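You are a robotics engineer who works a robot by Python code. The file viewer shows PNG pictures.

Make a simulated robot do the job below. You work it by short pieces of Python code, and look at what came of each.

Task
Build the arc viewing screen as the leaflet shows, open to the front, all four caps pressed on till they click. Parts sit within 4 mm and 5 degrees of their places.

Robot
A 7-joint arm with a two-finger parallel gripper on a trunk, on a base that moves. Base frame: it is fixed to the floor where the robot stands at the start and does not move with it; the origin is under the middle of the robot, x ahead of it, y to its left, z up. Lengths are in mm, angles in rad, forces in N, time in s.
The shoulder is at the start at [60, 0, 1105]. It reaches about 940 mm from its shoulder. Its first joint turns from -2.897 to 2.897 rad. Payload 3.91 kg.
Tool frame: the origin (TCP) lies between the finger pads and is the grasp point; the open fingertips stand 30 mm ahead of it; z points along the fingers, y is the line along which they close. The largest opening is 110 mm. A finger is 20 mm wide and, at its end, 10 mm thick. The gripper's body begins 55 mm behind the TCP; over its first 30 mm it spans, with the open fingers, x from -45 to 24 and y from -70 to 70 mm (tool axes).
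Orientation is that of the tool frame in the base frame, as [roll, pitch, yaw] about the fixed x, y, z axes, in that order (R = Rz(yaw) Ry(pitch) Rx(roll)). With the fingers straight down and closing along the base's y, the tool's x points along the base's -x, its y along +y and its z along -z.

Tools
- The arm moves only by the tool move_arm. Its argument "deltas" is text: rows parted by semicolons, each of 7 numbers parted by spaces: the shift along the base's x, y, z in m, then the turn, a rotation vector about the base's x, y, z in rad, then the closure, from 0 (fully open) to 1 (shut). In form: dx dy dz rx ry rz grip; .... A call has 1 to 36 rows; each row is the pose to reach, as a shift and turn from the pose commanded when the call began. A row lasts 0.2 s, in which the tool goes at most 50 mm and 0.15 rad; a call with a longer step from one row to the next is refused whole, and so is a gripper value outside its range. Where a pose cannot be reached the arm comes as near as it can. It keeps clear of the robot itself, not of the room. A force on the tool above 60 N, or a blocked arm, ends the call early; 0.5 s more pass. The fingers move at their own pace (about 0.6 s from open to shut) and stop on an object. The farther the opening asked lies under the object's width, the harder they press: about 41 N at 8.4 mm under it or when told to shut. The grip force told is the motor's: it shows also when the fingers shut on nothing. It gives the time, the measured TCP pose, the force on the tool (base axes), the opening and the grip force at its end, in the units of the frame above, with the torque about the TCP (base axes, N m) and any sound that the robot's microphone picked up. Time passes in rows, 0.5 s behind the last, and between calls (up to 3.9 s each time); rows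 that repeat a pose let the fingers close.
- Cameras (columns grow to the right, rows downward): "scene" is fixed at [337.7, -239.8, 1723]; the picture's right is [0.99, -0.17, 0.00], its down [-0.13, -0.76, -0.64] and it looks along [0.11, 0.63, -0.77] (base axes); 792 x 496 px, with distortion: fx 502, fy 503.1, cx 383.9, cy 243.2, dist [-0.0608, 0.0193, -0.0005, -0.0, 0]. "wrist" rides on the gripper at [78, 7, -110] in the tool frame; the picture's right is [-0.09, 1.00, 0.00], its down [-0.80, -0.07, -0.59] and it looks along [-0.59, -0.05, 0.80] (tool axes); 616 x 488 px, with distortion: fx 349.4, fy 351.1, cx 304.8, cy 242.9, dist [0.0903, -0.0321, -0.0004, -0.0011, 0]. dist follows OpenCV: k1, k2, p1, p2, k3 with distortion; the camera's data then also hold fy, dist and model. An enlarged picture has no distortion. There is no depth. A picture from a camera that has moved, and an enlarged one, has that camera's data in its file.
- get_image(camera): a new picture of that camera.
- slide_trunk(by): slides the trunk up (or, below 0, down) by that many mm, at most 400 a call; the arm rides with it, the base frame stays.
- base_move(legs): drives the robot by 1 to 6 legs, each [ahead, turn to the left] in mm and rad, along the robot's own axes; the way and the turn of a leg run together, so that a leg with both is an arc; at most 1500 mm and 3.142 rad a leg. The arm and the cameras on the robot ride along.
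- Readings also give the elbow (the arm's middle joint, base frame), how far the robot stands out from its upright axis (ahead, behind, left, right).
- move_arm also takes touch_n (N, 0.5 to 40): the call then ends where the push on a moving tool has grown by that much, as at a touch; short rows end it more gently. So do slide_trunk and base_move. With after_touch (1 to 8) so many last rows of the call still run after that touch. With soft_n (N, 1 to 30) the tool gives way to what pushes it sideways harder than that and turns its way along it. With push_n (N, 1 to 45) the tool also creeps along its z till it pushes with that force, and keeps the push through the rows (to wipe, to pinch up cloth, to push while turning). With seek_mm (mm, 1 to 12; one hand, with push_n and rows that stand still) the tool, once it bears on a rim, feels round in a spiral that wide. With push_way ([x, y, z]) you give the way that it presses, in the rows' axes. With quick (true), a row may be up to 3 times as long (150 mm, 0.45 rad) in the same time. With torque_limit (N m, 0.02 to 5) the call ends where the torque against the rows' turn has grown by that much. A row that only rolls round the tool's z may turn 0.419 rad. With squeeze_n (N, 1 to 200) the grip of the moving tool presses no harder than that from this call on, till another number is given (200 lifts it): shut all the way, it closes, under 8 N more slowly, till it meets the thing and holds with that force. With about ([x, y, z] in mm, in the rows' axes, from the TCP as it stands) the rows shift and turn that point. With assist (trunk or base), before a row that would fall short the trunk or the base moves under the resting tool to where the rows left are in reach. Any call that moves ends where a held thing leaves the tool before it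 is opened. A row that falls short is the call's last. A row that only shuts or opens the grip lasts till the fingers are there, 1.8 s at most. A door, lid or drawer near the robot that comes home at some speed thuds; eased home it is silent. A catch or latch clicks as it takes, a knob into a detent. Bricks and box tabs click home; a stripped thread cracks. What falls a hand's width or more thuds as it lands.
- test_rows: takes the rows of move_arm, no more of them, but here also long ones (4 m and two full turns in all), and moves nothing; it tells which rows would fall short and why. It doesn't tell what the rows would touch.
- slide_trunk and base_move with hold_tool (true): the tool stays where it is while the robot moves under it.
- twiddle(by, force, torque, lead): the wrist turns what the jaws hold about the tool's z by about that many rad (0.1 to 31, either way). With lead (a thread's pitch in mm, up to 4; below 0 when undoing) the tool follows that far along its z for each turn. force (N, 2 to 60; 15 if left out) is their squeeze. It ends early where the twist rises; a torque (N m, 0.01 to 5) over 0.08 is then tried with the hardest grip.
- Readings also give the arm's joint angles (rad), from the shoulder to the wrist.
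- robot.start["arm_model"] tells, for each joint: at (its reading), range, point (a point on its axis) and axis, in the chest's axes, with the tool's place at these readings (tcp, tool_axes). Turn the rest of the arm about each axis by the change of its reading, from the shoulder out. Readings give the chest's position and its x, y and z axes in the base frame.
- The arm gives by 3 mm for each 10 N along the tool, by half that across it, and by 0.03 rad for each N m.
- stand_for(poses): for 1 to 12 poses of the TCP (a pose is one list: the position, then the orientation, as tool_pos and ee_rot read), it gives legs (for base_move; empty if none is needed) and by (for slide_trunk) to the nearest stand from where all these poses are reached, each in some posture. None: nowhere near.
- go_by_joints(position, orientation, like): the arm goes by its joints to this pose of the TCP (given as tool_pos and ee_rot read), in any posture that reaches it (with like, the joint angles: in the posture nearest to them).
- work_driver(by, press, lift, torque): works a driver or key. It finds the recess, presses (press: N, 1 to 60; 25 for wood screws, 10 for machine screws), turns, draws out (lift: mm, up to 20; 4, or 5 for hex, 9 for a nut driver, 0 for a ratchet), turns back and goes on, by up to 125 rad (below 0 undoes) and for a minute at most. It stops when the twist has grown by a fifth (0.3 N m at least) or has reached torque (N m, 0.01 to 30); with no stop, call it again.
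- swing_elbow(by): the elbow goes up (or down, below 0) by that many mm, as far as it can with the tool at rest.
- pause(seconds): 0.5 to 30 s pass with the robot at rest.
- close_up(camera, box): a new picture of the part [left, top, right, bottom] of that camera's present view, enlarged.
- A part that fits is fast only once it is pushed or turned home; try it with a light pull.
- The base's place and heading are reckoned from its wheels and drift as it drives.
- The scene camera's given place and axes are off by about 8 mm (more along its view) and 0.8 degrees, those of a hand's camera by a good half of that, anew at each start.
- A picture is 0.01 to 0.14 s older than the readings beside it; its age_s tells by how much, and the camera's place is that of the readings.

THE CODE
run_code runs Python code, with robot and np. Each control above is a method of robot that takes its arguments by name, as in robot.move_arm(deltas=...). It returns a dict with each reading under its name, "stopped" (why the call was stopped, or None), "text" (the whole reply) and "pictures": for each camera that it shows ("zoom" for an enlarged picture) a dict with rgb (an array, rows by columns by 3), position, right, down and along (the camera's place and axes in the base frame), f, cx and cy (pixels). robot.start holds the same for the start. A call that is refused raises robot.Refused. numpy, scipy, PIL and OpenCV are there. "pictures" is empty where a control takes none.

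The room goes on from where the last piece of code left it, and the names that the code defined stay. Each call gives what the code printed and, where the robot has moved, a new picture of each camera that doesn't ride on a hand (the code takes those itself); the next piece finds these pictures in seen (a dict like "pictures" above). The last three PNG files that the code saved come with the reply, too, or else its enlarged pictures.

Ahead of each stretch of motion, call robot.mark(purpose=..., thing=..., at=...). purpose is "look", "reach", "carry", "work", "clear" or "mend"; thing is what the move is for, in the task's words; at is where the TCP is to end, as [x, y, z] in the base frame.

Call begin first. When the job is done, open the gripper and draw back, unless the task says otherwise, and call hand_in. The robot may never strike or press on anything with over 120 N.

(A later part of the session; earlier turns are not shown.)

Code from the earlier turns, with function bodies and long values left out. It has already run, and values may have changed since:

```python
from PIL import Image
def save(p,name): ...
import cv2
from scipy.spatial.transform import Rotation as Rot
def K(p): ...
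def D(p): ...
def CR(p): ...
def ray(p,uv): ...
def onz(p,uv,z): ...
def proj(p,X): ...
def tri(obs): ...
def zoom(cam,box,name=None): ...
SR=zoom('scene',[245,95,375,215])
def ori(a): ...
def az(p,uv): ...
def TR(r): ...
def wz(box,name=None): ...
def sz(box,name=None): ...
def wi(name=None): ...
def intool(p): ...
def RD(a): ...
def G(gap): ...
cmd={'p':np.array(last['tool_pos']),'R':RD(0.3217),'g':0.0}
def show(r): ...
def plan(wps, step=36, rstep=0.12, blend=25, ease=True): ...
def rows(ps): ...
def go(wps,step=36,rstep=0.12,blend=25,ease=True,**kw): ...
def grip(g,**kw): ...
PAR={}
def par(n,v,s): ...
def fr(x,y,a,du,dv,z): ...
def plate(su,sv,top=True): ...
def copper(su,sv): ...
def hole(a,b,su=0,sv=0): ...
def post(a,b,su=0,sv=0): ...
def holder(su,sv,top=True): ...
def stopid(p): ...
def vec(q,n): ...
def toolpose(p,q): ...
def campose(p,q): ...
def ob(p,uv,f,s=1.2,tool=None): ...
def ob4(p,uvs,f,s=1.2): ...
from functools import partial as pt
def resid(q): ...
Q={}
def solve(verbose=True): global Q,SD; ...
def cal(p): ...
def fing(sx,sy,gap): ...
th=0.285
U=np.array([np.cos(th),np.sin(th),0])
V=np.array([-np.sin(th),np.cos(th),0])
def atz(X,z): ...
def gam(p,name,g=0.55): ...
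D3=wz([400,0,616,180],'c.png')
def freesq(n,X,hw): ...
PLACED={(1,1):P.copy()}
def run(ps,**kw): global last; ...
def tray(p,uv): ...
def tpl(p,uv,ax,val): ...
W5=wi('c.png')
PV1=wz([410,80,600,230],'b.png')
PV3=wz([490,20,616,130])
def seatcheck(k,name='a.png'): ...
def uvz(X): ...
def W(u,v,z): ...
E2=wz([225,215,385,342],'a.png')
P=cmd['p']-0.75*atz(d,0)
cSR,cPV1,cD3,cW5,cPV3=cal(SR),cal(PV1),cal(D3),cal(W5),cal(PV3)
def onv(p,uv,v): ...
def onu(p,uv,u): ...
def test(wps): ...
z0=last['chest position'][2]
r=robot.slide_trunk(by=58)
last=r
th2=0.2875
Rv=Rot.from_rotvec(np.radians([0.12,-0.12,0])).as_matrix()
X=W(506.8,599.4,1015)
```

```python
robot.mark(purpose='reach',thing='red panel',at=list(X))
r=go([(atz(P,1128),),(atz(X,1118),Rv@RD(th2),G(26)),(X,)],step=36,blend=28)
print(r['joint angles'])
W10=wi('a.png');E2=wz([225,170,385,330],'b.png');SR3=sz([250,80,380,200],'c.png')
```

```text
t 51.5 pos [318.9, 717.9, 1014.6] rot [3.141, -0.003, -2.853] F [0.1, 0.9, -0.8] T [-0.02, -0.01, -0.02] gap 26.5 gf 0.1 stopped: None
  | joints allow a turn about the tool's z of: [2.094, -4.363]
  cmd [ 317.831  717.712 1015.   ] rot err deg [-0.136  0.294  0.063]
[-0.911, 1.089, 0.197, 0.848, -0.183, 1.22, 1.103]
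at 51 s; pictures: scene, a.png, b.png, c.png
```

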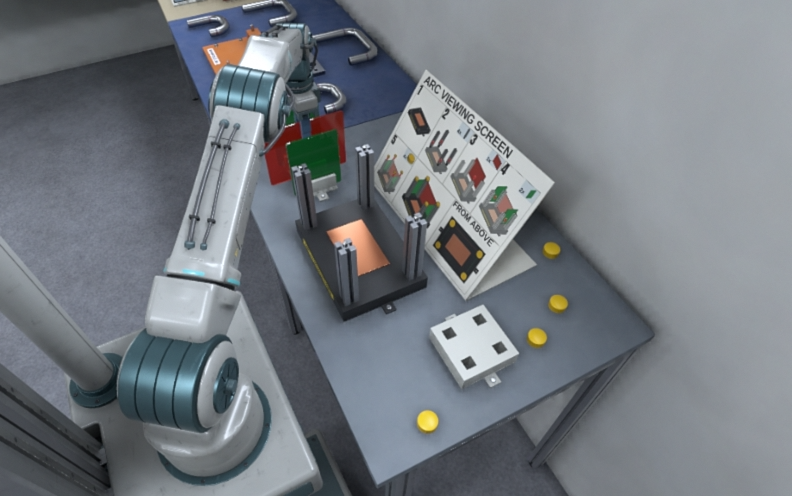

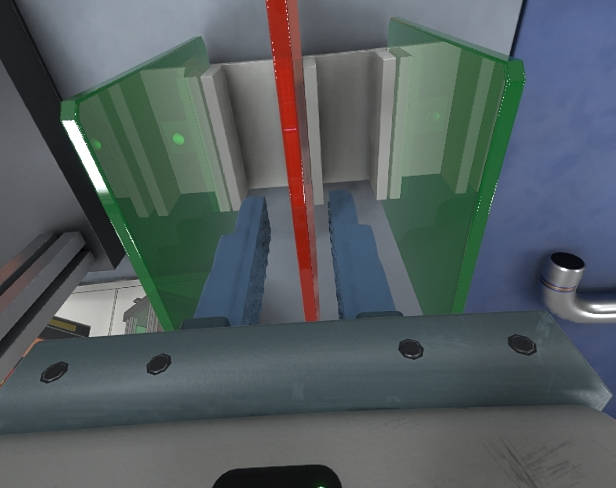

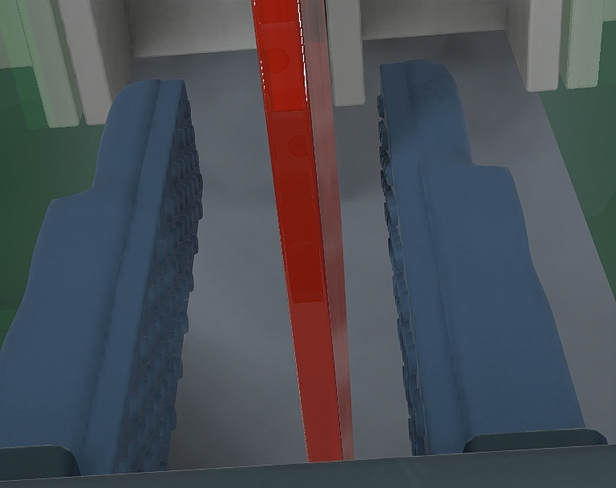

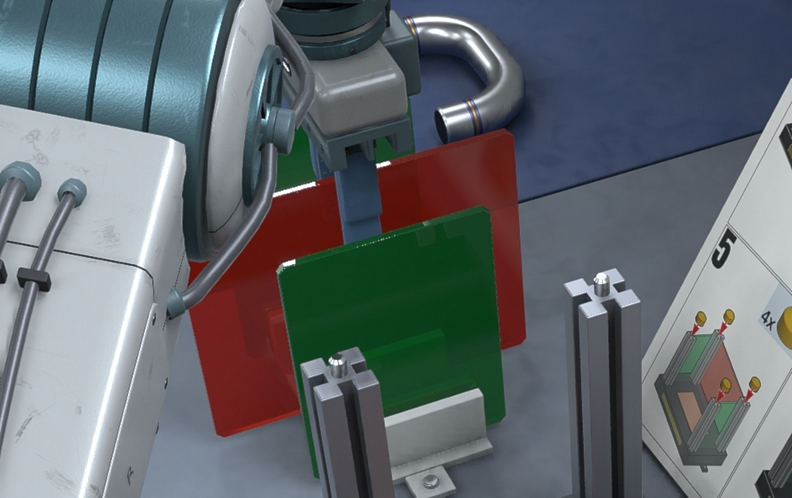

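```python
print([tpl(E2,q,2,-12.5) for q in [(252,5),(296,5),(308,460),(342,460)]],[tpl(W10,q,2,-12.5) for q in [(267,2),(287,2)]])
G2a=wz([470,30,573,112],'a.png');G1a=wz([30,70,133,152],'b.png');G2b=wz([350,0,453,82],'c.png')
```

```text
[array([ 39.473,   0.694, -12.5  ]), array([ 39.119,   4.917, -12.5  ]), array([-25.183,   0.845, -12.5  ]), array([-25.57 ,   5.299, -12.5  ])] [array([ 79.377,   0.914, -12.5  ]), array([ 79.041,   5.333, -12.5  ])]
at 51 s; pictures: a.png, b.png, c.png
```

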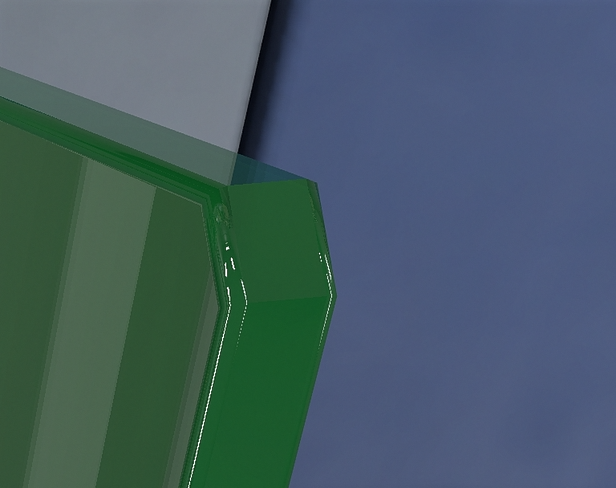

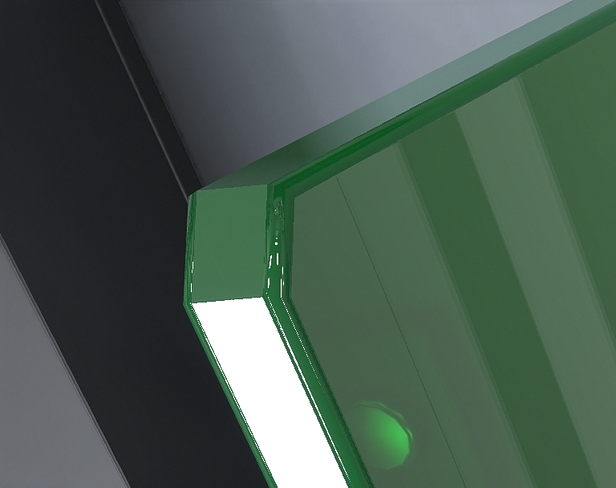

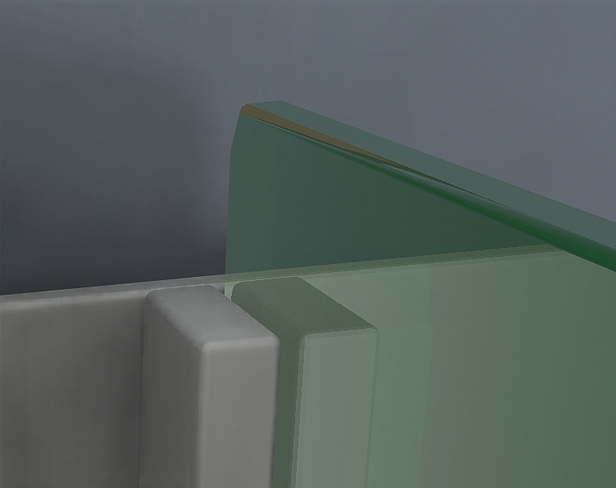

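```python
for z in (-12.5,-11,-10,-9):
    a=tpl(G2a,(288,299),2,z);b=tpl(G1a,(229,300),2,z);print(z,a,b,a[1]-b[1],(a+b)/2)
print(uvz(stopid(G2a)[1]))
for n in PAR: Q.setdefault(n,PAR[n][0])
for a,p,b in [((208,286),G2a,(288,299)),((495,771),G1a,(229,300))]:
    X_,e=tri([(cSR,(180+a[0]/4-.4,10+a[1]/4-.4)),(cal(p),b)]);print(uvz(X_),e)
X_,e=tri([(cPV1,(473,332)),(cal(G1a),(229,300))]);print(uvz(X_),e)
print(tpl(G2b,(262,102),2,143))
```

```text
-12.5 [ 58.023  60.498 -12.5  ] [ 57.795 -54.578 -12.5  ] 115.07606264586514 [ 57.909   2.96  -12.5  ]
-11 [ 57.639  61.299 -11.   ] [ 57.407 -55.572 -11.   ] 116.87126112120934 [ 57.523   2.863 -11.   ]
-10 [ 57.382  61.833 -10.   ] [ 57.148 -56.235 -10.   ] 118.06806010477212 [ 57.265   2.799 -10.   ]
-9 [57.126 62.368 -9.   ] [ 56.889 -56.897  -9.   ] 119.26485908833493 [57.008  2.735 -9.   ]
[ 507.796  599.464 1014.789]
[ 449.746  660.368 1026.379] [0.16, 0.16]
[ 450.825  542.811 1024.447] [0.1, 0.1]
[ 451.118  542.284 1023.669] [0.01, 0.01]
[ 60.832  61.736 143.   ]
at 51 s; pictures: none, as the robot has not moved
```

```python
X=X+2.2*V
r=run([(X,cmd['R'],G(18)),(X,cmd['R'],1.0)])
assert 2<r['finger_gap']<7
HB=(hole(1,1)(Q)+hole(1,-1)(Q))/2;print(uvz(HB),Q['Pa'])
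robot.mark(purpose='carry',thing='red panel',at=list(atz(HB,1045)))
Rred=Rv@RD(Q['Pa']+np.pi/2)
r=go([(atz(X,1085),),(W(474,599,1215),),(W(484,515,1244),),(atz(HB,1244),Rred),(atz(HB,1219),)],step=30,rstep=0.125,blend=20)
print(r['joint angles'])
W11=wi('a.png');SA=sz([340,125,400,175],'b.png');SB_=sz([388,190,448,240],'c.png')
```

```text
t 52.3 pos [317.3, 720.3, 1015.3] rot [3.14, -0.003, -2.853] F [-0.4, 0.5, 0.8] T [0.06, 0.04, 0.03] gap 4.6 gf 41.3 stopped: None
  | joints allow a turn about the tool's z of: [2.094, -4.363]
  cmd [ 317.212  719.823 1015.   ] rot err deg [-0.081  0.311  0.063]
[578.686 302.623 896.565] 0.28755924065547506
t 57.8 pos [468.5, 454.2, 1220.3] rot [-3.134, -0.003, -1.284] F [-0.2, -1.2, -1.5] T [-0.03, 0.02, -0.01] gap 4.6 gf 41.7 stopped: None
  | joints allow a turn about the tool's z of: [4.014, -2.793]
  cmd [ 470.258  453.117 1219.   ] rot err deg [-0.162 -0.346 -0.044]
[-0.208, 0.424, 0.503, 1.511, -0.215, 1.257, -0.798]
at 58 s; pictures: scene, a.png, b.png, c.png
```

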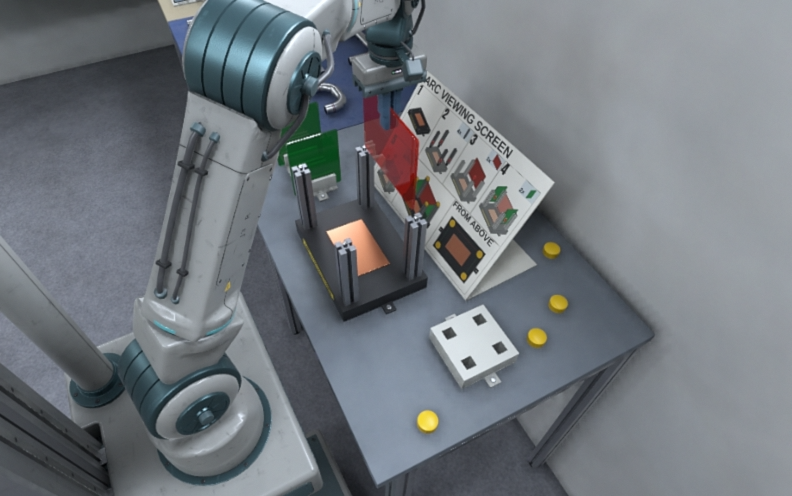

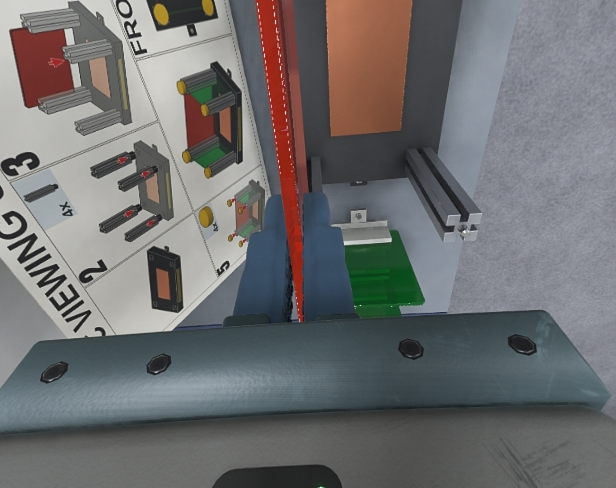

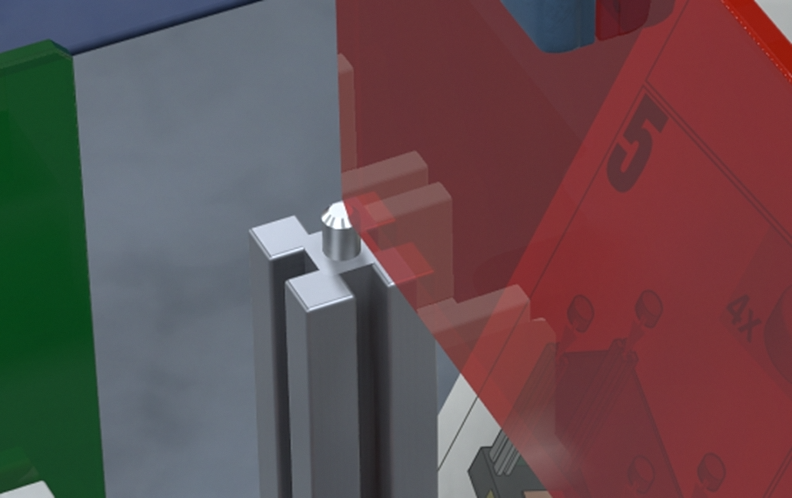

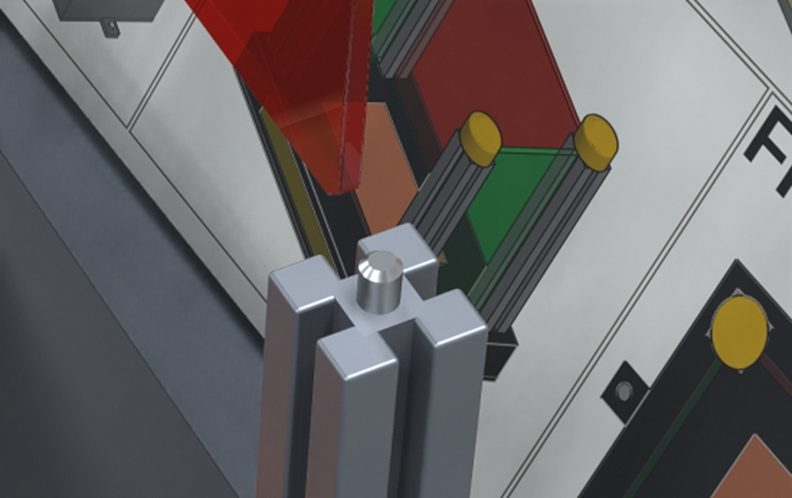

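```python
def big(p,c,name,hw=70,s=7,g=0.7):
    x0=int(max(c[0]-hw,0));y0=int(max(c[1]-hw,0));a=p['rgb'][y0:y0+2*hw,x0:x0+2*hw]
    return cv2.resize((255*(a/255.)**g).astype(np.uint8),None,fx=s,fy=s,interpolation=cv2.INTER_CUBIC),(x0,y0,s)
def panel_edges(w,top,bot,t=2.5,c=4):
    pr=[(-w,top+c),(-w+c,top),(w-c,top),(w,top+c),(w,bot-c),(w-c,bot),(-w+c,bot),(-w,bot-c)];E=[]
    for i in range(8):
        a,b=pr[i],pr[(i+1)%8]
        for y in (-t,t): E.append(([a[0],y,a[1]],[b[0],y,b[1]]))
        E.append(([a[0],-t,a[1]],[a[0],t,a[1]]))
    return np.array(E)
cSA,cSB=cal(SA),cal(SB_)
for p,l in [(cSA,[(248,231),(295,215),(304,312),(356,295)]),(cSB,[(268,270),(409,222),(488,327),(344,381)])]:
    print([uvz(onz(p,q,Q['pz'])) for q in l])
print(Q['pz'],Q['pinz'],uvz(onz(cSB,(380,262),Q['pinz'])))
for z in (1073,1075,1077): print(z,uvz(onz(cSB,(339,190),z)),uvz(onz(cSB,(359,184),z)),uvz(onz(cSA,(343,200),z)))
a,ia=big(SA,(345,215),'');b,ib=big(SB_,(345,200),'');Image.fromarray(np.hstack([a,b])).save('a.png');print(ia,ib)
H1=wz([410,180,513,262],'b.png');H2=wz([270,110,410,221]);gam(H2,'c.png')
print(uvz(stopid(H1)[1]))
```

```text
[array([ 563.48 ,  427.125, 1055.442]), array([ 574.514,  427.614, 1055.442]), array([ 563.167,  398.37 , 1055.442]), array([ 575.088,  398.595, 1055.442])]
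[array([ 565.126,  208.046, 1055.442]), array([ 594.26 ,  207.392, 1055.442]), array([ 594.388,  178.067, 1055.442]), array([ 564.601,  177.924, 1055.442])]
1055.4416652034117 1065.9706627147177 [ 579.225  192.392 1065.971]
1073 [ 577.604  205.685 1073.   ] [ 581.584  205.43  1073.   ] [ 576.759  407.675 1073.   ]
1075 [ 576.586  204.023 1075.   ] [ 580.554  203.768 1075.   ] [ 575.744  405.392 1075.   ]
1077 [ 575.568  202.36  1077.   ] [ 579.524  202.107 1077.   ] [ 574.728  403.109 1077.   ]
(275, 145, 7) (275, 130, 7)
[ 578.413  304.045 1219.898]
at 58 s; pictures: a.png, b.png, c.png
```

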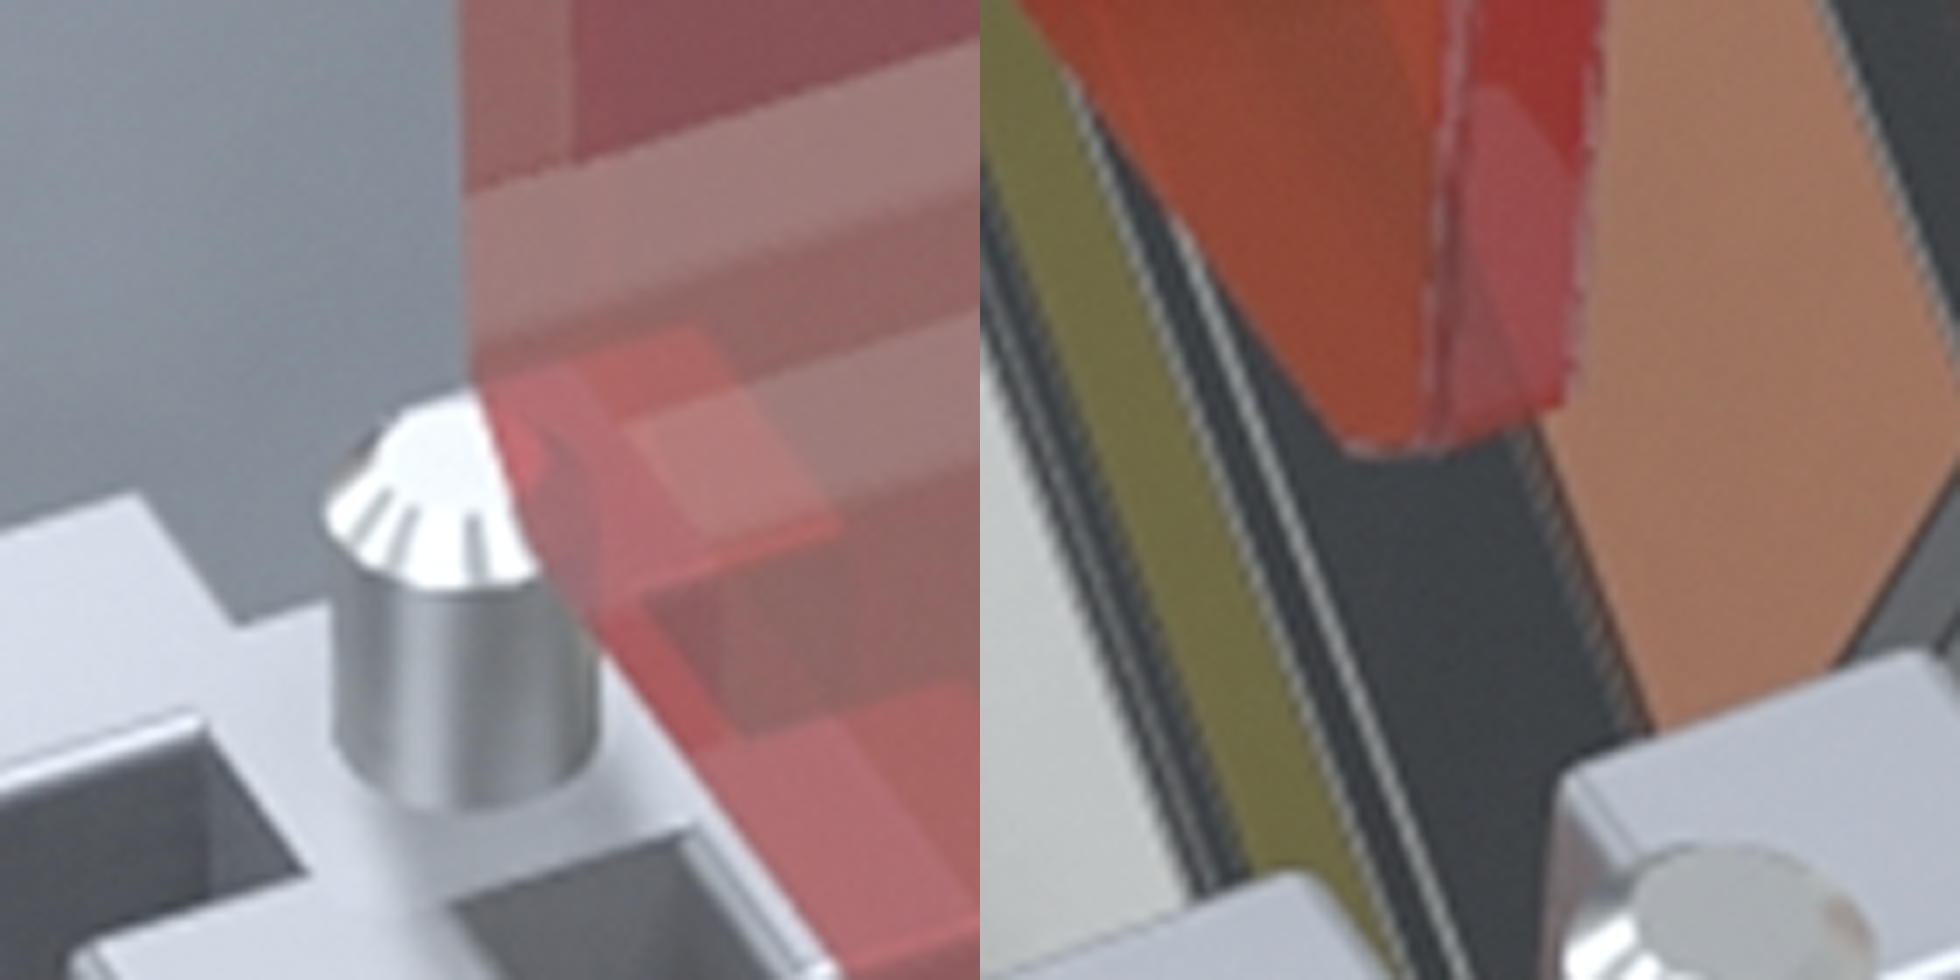

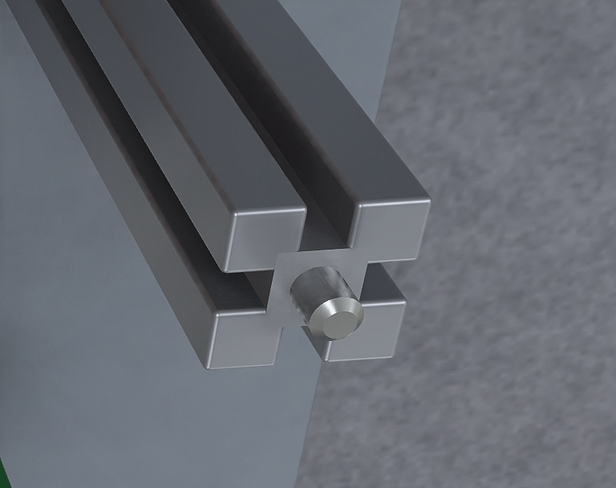

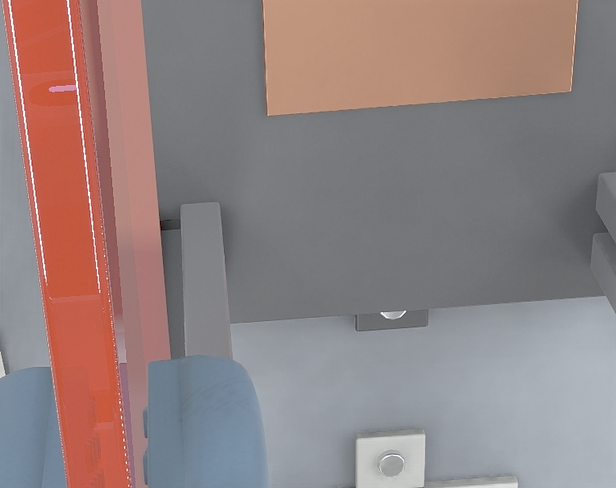

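```python
def ptop(a,b,su=0,sv=0): return lambda q:fr(q['Px'],q['Py'],q['Pa'],a*q['hx']+su*q['pw'],b*q['hy']+sv*q['pw'],(q['pz'] if su else q['pinz'])+q['Pz']-q['Hz'])
ob4(H1,[(432,198),(394,358),(206,369),(233,210)],pt(ptop,-1,1),3);ob(H1,(339,324),ptop(-1,1),3)
ob(H2,(219,202),lambda q:fr(q['Px'],q['Py'],q['Pa'],q['hx']-14.9,q['hy']-14.9,q['Pz']),1.5)
ob4(SB_,[(344,381),(268,270),(409,222),(488,327)],pt(ptop,1,-1),3);ob4(SA,[(304,312),(248,231),None,None],pt(ptop,1,1),3)
solve()
t,R=toolpose(H1,Q);print(uvz(t),np.degrees(Rot.from_matrix(R@RD(Q['Pa']+np.pi/2).T).as_rotvec()))
print([tpl(H2,q,2,149) for q in [(141,2),(170,358)]],[tpl(H2,q,2,-9) for q in [(5,40),(82,40),(49,350),(117,350)]])
print([uvz(onz(cal(H2),q,t[2]-149)) for q in [(141,2),(170,358)]])
for x in (101.5,-101.5): print(uvz(t+R@np.array([x,0,149])))
print(uvz(hole(1,-1)(Q)),uvz(hole(1,1)(Q)))
```

```text
rms 0.6989757218718667 worst [((259, 118), array([-3.5, -0.2])), ((304, 458), array([-3.3,  0.4])), ((468, 30), array([-3. ,  0.5])), ((305, 430), array([2.8, 0.6])), ((433, 148), array([ 2.7, -1. ]))]
sc0=-7.382±1.3 sr0=0.005229±0.00084 wc0=5.571±0.58 wr0=-0.006842±0.0011 sc1=-13±1.2 sr1=-0.009688±0.00086 wc1=1.427±0.27 wr1=0.009018±0.0013 sc2=0.8116±1.5 sr2=-0.00425±0.0016 wc2=1.146±0.87 wr2=-0.00628±0.0017 zt=860.4±1.2 Px=403.5±0.57 Py=433.4±0.43 Pz=896.2±1.1 Pa=0.2874±0.0016 PA=94.72±0.18 PB=134.8±0.24 hx=69.97±0.13 hy=110.1±0.19 hs=10.22±0.03 Hx=584.6±0.74 Hy=174.3±0.47 Ha=0.2863±0.0017 Hp=33.98±0.078 Hz=895.5±1.2 HA=60.06±0.26 HB=59.75±0.16 pw=14.79±0.042 pz=1055.1±1 pinz=1065.6±1 cA=38±20 cB=60±20 cz=952.0±30 fd=0.8462±0.28 fw=9.695±0.17 g1x=441.0±0.66 g1y=559.2±0.56 g1z=913.1±1.1 g1a=0.287±0.0085 g1w=10.04±0.083 g2x=306.8±0.63 g2y=518.5±0.56 g2z=909.2±1.1 g2a=0.2836±0.0083 g2w=9.992±0.081 g3x=500.1±0.61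 g3y=347.1±0.43 g3z=912.4±1.1 g3a=0.2924±0.0081 g3w=10.04±0.079 g4x=367.2±0.58 g4y=306.8±0.42 g4z=908.4±1.1 g4a=0.2886±0.0078 g4w=10±0.077
[ 577.96   303.911 1220.07 ] [-0.029 -0.366 -0.033]
[array([ 11.971,   2.455, 149.   ]), array([-52.645,   2.267, 149.   ])] [array([53.7  , -2.232, -9.   ]), array([53.295,  2.625, -9.   ]), array([31.737, -2.109, -9.   ]), array([31.328,  2.743, -9.   ])]
[array([ 576.419,  291.6  , 1071.07 ]), array([ 576.485,  356.142, 1071.07 ])]
[ 579.035  202.071 1071.306]
[ 578.668  405.07  1070.84 ]
[579.35  192.592 896.157] [578.824 412.737 896.157]
at 58 s; pictures: none, as the robot has not moved
```

```python
P=cmd['p']+0.4*U-0.7*V
r=go([(atz(P,1213),),(atz(P,1038),)],step=8,blend=2,touch_n=8)
W12=wi('a.png');sz([335,130,455,290],'b.png')
```

```text
t 65.8 pos [470.4, 451.8, 1046.1] rot [-3.136, -0.001, -1.284] F [-0.3, -0.7, -1.3] T [-0.05, -0.03, 0.0] gap 4.6 gf 40.6 stopped: stopped in row 24: the force on the tool changed by as much as was asked; the commanded pose now lies on the row's line, as far along as the tool got
  | joints allow a turn about the tool's z of: [4.712, -2.793]
  | stopped in row 24: the force on the tool changed by as much as was asked; the commanded pose now lies on the row's line, as far along as the tool got
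  cmd [ 470.838  452.558 1046.1  ] rot err deg [-0.084 -0.203 -0.044]
at 66 s; pictures: scene, a.png, b.png
```

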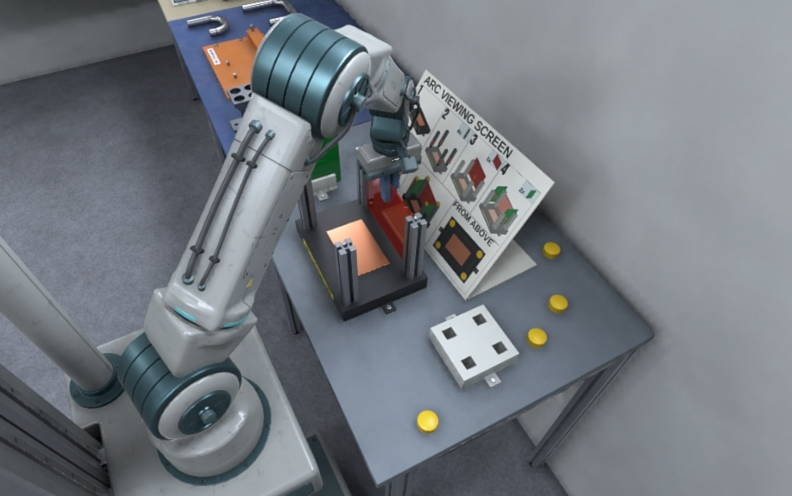

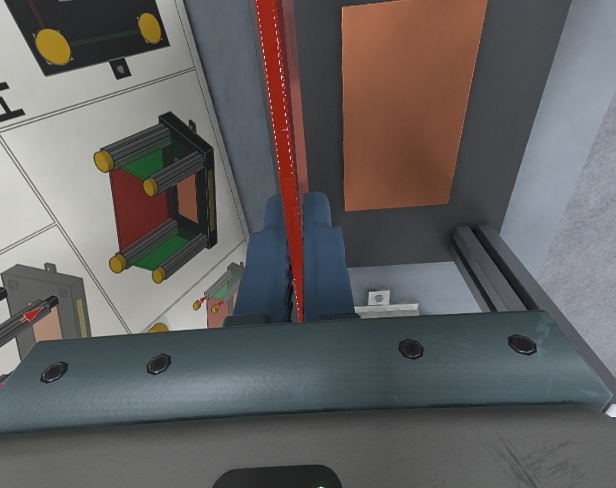

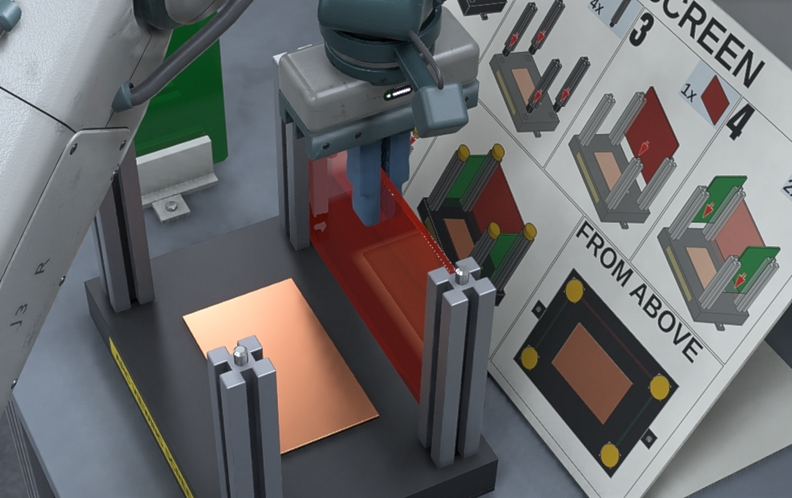

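```python
robot.mark(purpose='clear',thing='red panel',at=list(atz(P,1115)))
grip(G(26))
X=W(507.3,541.8,1015);Rg=Rv@RD(Q['Pa'])
robot.mark(purpose='reach',thing='green panel',at=list(X))
r=go([(atz(P,1128),),(atz(X,1118),Rg),(X,)],step=34,rstep=0.135,blend=28)
W13=wi('a.png');E2=wz([225,170,385,330],'b.png');E3=wz([235,30,338,112],'c.png')
```

```text
t 66.4 pos [470.4, 452.3, 1045.8] rot [-3.136, -0.003, -1.284] F [0.1, -0.8, -0.4] T [0.02, -0.01, 0.01] gap 25.6 gf 0.1 stopped: None
  | mean force: [0.05, 0.23, -0.38]
  | joints allow a turn about the tool's z of: [4.712, -2.793]
  cmd [ 470.838  452.558 1046.1  ] rot err deg [-0.194 -0.236 -0.044]
t 70.7 pos [334.8, 662.6, 1013.7] rot [-3.137, 0.0, -2.852] F [0.0, 0.6, -0.2] T [0.03, -0.03, -0.04] gap 25.6 gf 0.1 stopped: None
  | joints allow a turn about the tool's z of: [2.443, -4.538]
  cmd [ 334.505  662.576 1015.   ] rot err deg [-0.372  0.045  0.126]
at 71 s; pictures: scene, a.png, b.png, c.png
```

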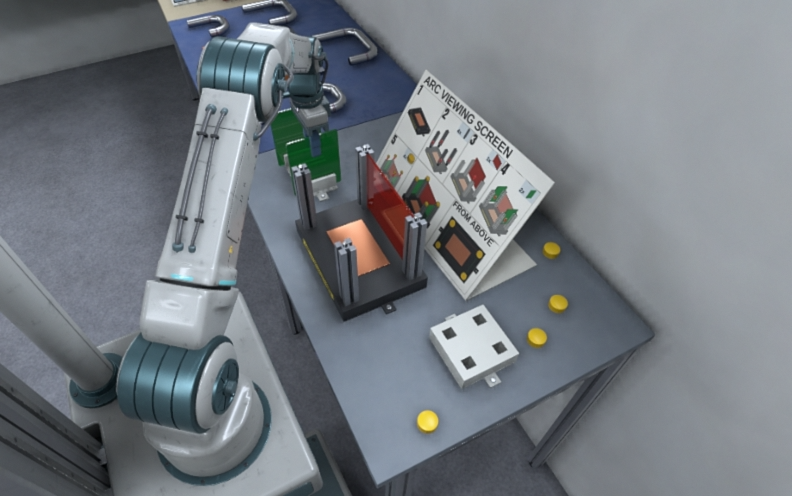

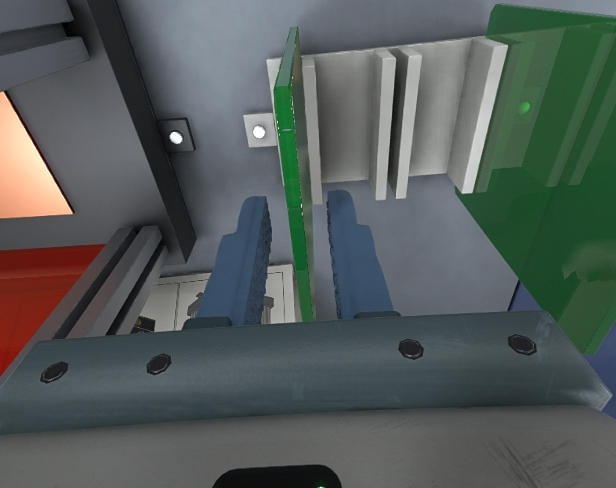

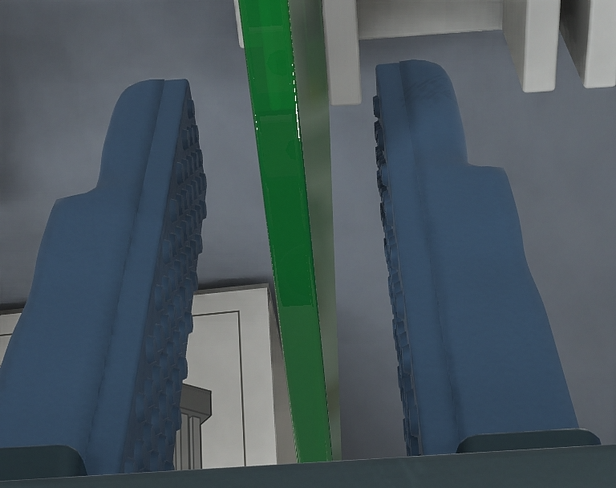

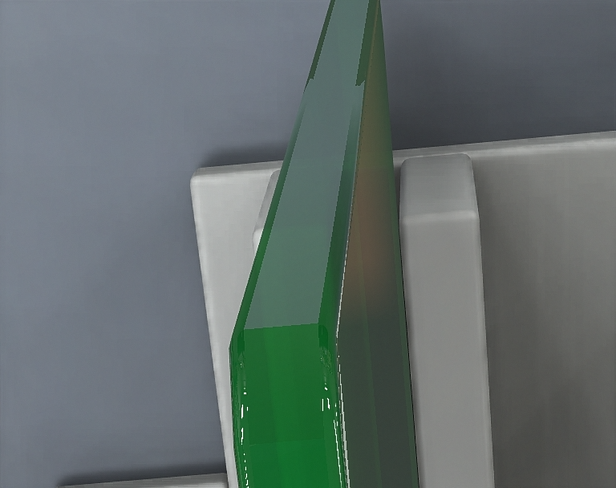

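```python
es=[tpl(E2,q,2,-10) for q in [(240,5),(290,5),(298,460),(332,460)]];print(es,tpl(E3,(283,326),2,-6),tpl(E3,(288,440),2,-10))
ey=np.mean([e[1] for e in es]);X=X+0.75*ey*V
r=run([(X,cmd['R'],G(18)),(X,cmd['R'],1.0)])
assert 2<r['finger_gap']<7
HL=(hole(1,1)(Q)+hole(-1,1)(Q))/2;print(uvz(HL))
robot.mark(purpose='carry',thing='green panel',at=list(atz(HL,1045)))
r=go([(atz(X,1100),),(W(508,500,1242),),(atz(HL,1244),),(atz(HL,1218),)],step=30,blend=22)
W14=wi('a.png');E3=wz([240,0,343,82],'b.png');SA=sz([280,130,390,200],'c.png')
```

```text
[array([ 38.431,  -0.675, -10.   ]), array([ 38.019,   4.234, -10.   ]), array([-27.74 ,  -0.692, -10.   ]), array([-28.137,   3.867, -10.   ])] [61.001  1.762 -6.   ] [ 57.077   1.706 -10.   ]
t 71.4 pos [334.0, 663.6, 1014.7] rot [-3.139, 0.0, -2.852] F [0.0, -0.4, -0.4] T [0.03, 0.0, -0.03] gap 4.3 gf 40.6 stopped: None
  | joints allow a turn about the tool's z of: [2.443, -4.538]
  cmd [ 334.15   663.788 1015.   ] rot err deg [-0.263  0.078  0.126]
[508.853 412.569 896.157]
t 74.5 pos [372.9, 539.1, 1217.4] rot [-3.141, 0.0, -2.853] F [0.0, 0.2, -2.1] T [-0.02, 0.01, 0.01] gap 4.3 gf 41.2 stopped: None
  | joints allow a turn about the tool's z of: [2.269, -4.538]
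  cmd [ 372.329  538.995 1218.   ] rot err deg [-0.153  0.11   0.069]
at 74 s; pictures: scene, a.png, b.png, c.png
```

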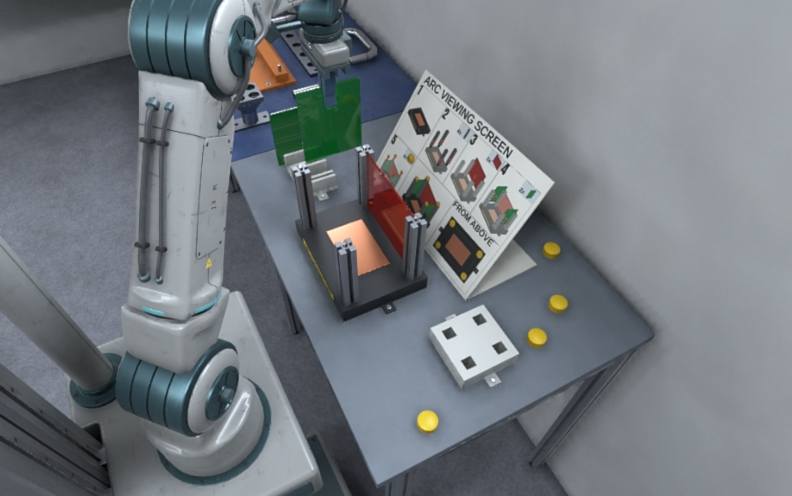

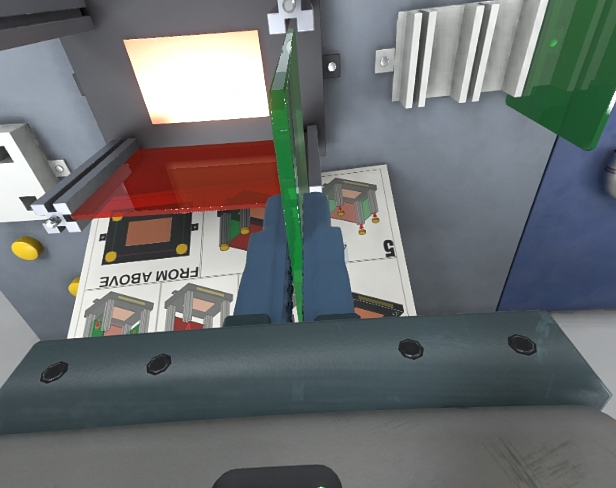

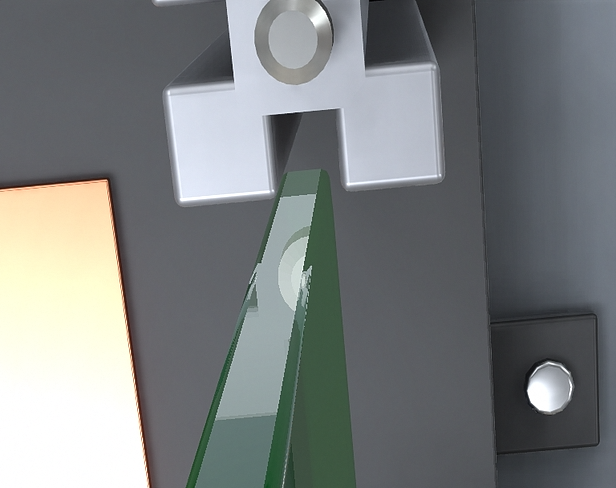

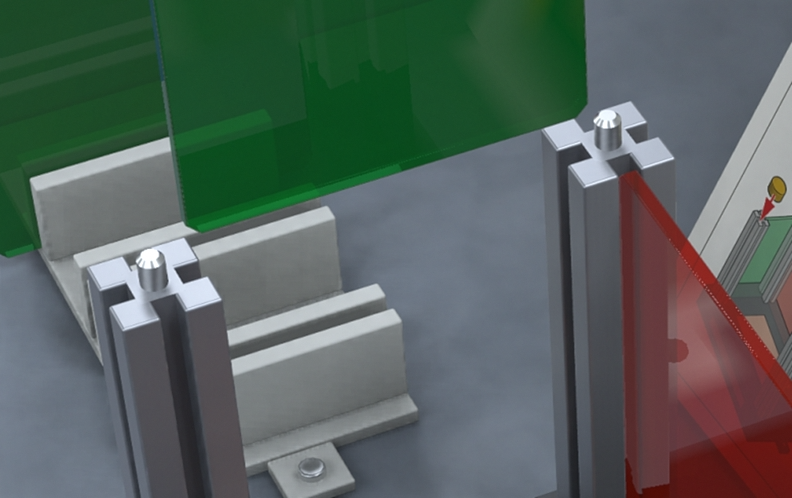

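```python
dz=1217.6-1055.8
c=[tpl(E3,q,2,dz) for q in [(263,114),(343,108),(175,206),(445,183)]];print(c,tpl(E3,(294,40),2,dz-10.5))
print('panel',[tpl(E3,q,2,144.5) for q in [(283,172),(329,169)]])
cSA=cal(SA);print([uvz(onv(cSA,q,410.2)) for q in [(187,229),(199,232),(577,117),(587,103)]],[uvz(onz(cSA,q,1066.3)) for q in [(151,254),(608,115)]])
E4=wz([270,130,373,212],'a.png')
```

```text
[array([ 64.119,  -4.546, 161.8  ]), array([ 63.96 ,   4.116, 161.8  ]), array([ 56.315, -15.223, 161.8  ]), array([ 56.063,  14.622, 161.8  ])] [ 70.972  -0.119 151.3  ]
panel [array([ 60.098,  -2.214, 144.5  ]), array([ 59.976,   2.51 , 144.5  ])]
[array([ 449.679,  410.2  , 1073.185]), array([ 452.953,  410.2  , 1070.88 ]), array([ 568.573,  410.2  , 1070.759]), array([ 571.847,  410.2  , 1074.68 ])] [array([ 439.095,  412.515, 1066.3  ]), array([ 579.244,  412.211, 1066.3  ])]
at 74 s; pictures: a.png
```

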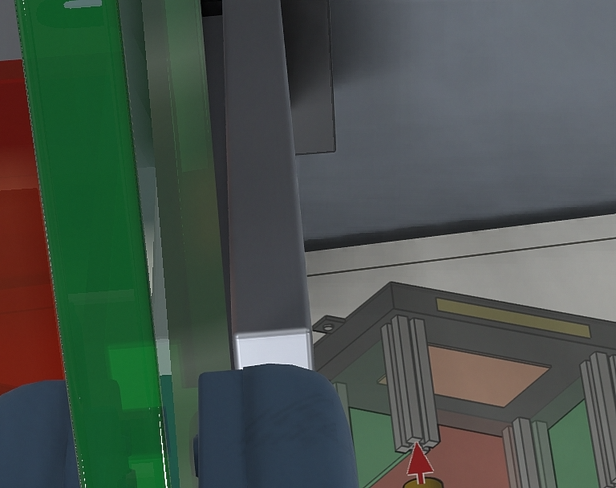

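```python
f=[tpl(E4,q,2,dz) for q in [(233,333),(311,329)]];print(f);assert abs(f[0][1]-4.2)<1.2
P=cmd['p']-1.6*U-0.2*V
r=go([(atz(P,1211),),(atz(P,1038),)],step=8,blend=2,touch_n=8)
W12=wi('a.png');sz([280,120,440,280],'b.png')
```

```text
[array([-53.795,   2.762, 161.8  ]), array([-54.099,  13.881, 161.8  ])]
Traceback (most recent call last):
  File "code50", line 2, in <module>
    f=[tpl(E4,q,2,dz) for q in [(233,333),(311,329)]];print(f);assert abs(f[0][1]-4.2)<1.2
                                                                      ^^^^^^^^^^^^^^^^^^^^
AssertionError
at 74 s; pictures: none, as the robot has not moved
```

```python
P=cmd['p']-1.6*U-0.7*V
r=go([(atz(P,1211),Rv@RD(Q['Pa']-0.004)),(atz(P,1038),)],step=8,blend=2,touch_n=8)
W12=wi('a.png');sz([280,120,440,280],'b.png')
```

```text
t 76.0 pos [370.5, 537.0, 1204.3] rot [-3.141, 0.001, -2.853] F [-0.2, -0.8, -0.6] T [-0.01, -0.03, -0.02] gap 4.3 gf 41.0 stopped: stopped in row 4: the force on the tool changed by as much as was asked; the commanded pose now lies on the row's line, as far along as the tool got
  | joints allow a turn about the tool's z of: [2.269, -4.538]
  | stopped in row 4: the force on the tool changed by as much as was asked; the commanded pose now lies on the row's line, as far along as the tool got
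  cmd [ 370.991  537.873 1204.3  ] rot err deg [-0.137  0.055  0.298]
at 76 s; pictures: scene, a.png, b.png
```

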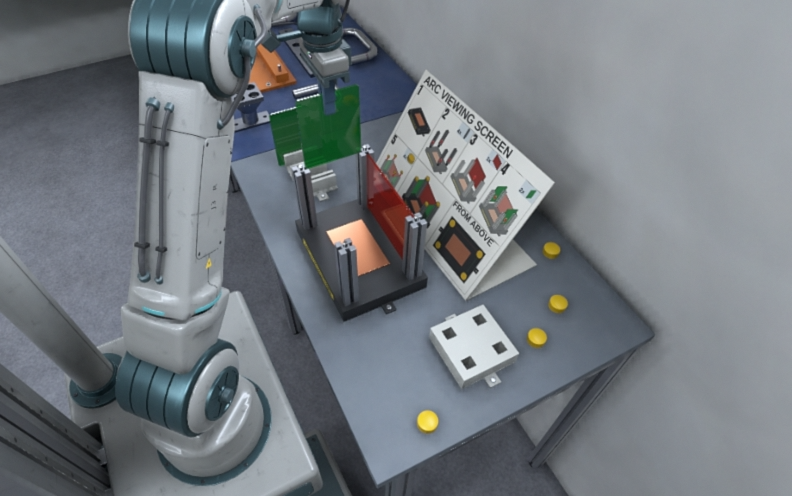

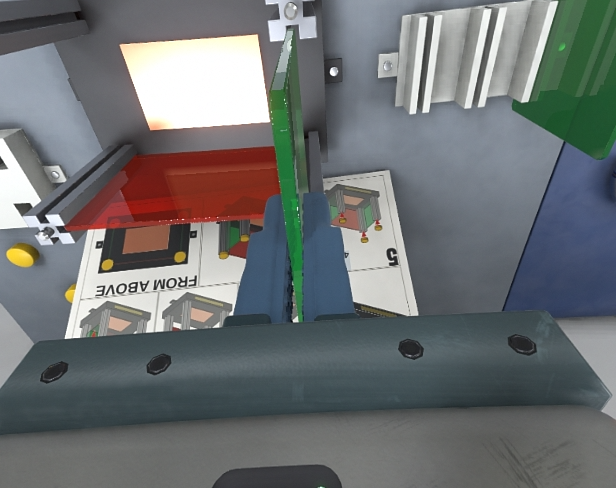

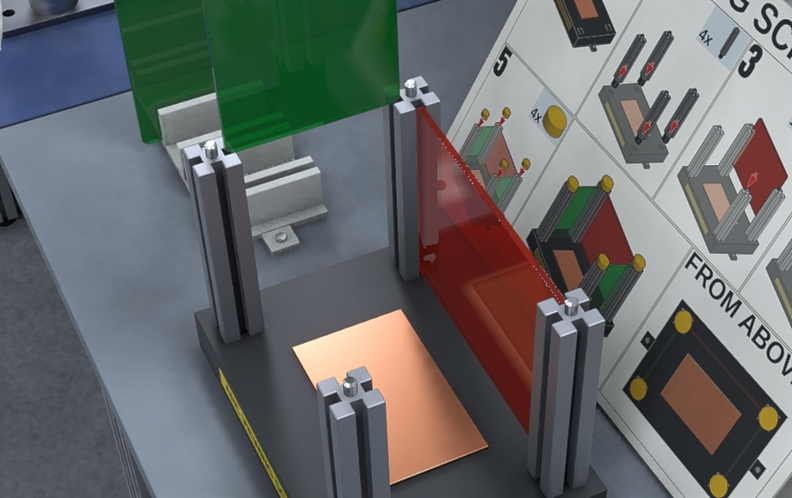

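```python
E3=wz([240,0,343,82],'a.png');E4=wz([270,130,373,212],'b.png');SA=sz([285,135,385,195],'c.png')
```

```text
at 76 s; pictures: a.png, b.png, c.png
```

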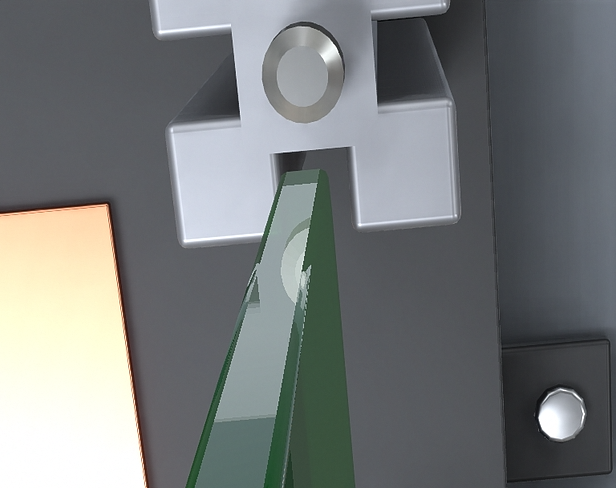

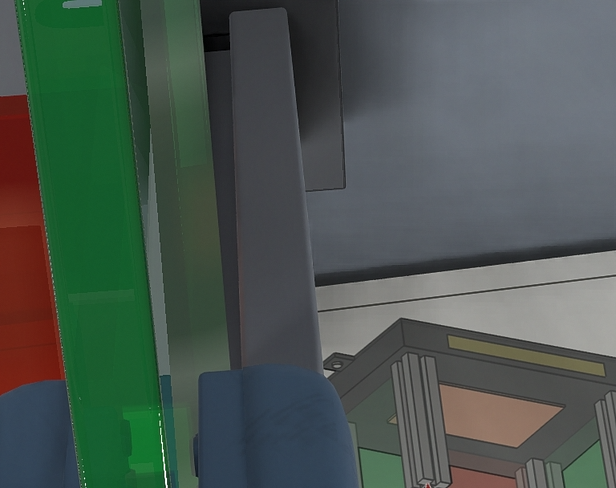

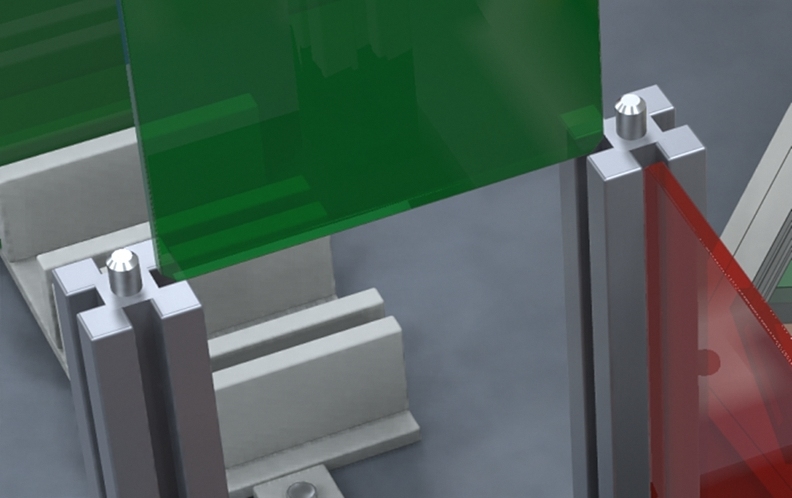

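```python
dz=149.5
print([tpl(E3,q,2,dz) for q in [(271,154),(355,146),(180,248),(461,222),(359,229)]],tpl(E3,(302,76),2,dz-10.5))
print('panel',[tpl(E3,q,2,144.5) for q in [(283,172),(329,169)]],[tpl(E3,q,2,148.5) for q in [(333,230),(356,486)]])
print('far panel edge',[tpl(E4,q,2,148.5) for q in [(200,2),(229,368)]])
print('far post',[tpl(E4,q,0,-55.5) for q in [(242,362),(323,370),(229,12),(287,8)]])
cSA=cal(SA)
print([uvz(onz(cSA,q,1056.5)) for q in [(175,281),(590,154)]],[uvz(onz(cSA,q,1055.8)) for q in [(186,279),(587,156),(156,290),(616,147)]])
a,ia=big(SA,(160,275),'');b,ib=big(SA,(605,140),'');Image.fromarray(np.hstack([a,b])).save('a.png');print(ia,ib)
```

```text
[array([ 61.365,  -3.504, 149.5  ]), array([ 61.36 ,   5.272, 149.5  ]), array([ 53.606, -14.128, 149.5  ]), array([ 53.564,  15.824, 149.5  ]), array([ 53.805,   5.012, 149.5  ])] [ 68.518   0.784 139.   ]
panel [array([ 60.098,  -2.214, 144.5  ]), array([ 59.976,   2.51 , 144.5  ])] [array([ 54.05 ,   2.284, 148.5  ]), array([ 28.718,   2.431, 148.5  ])]
far panel edge [array([ -1.848,   2.394, 148.5  ]), array([-52.327,   2.133, 148.5  ])]
far post [array([-55.5  ,   3.824, 156.043]), array([-55.5  ,  15.035, 151.862]), array([-55.5  ,   3.87 , 304.264]), array([-55.5  ,  15.362, 303.784])]
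[array([ 450.227,  408.524, 1056.5  ]), array([ 565.035,  408.056, 1056.5  ])] [array([ 453.207,  408.807, 1055.8  ]), array([ 564.33 ,  408.443, 1055.8  ]), array([ 444.935,  408.196, 1055.8  ]), array([ 572.664,  408.454, 1055.8  ])]
(90, 205, 7) (535, 70, 7)
at 76 s; pictures: a.png
```

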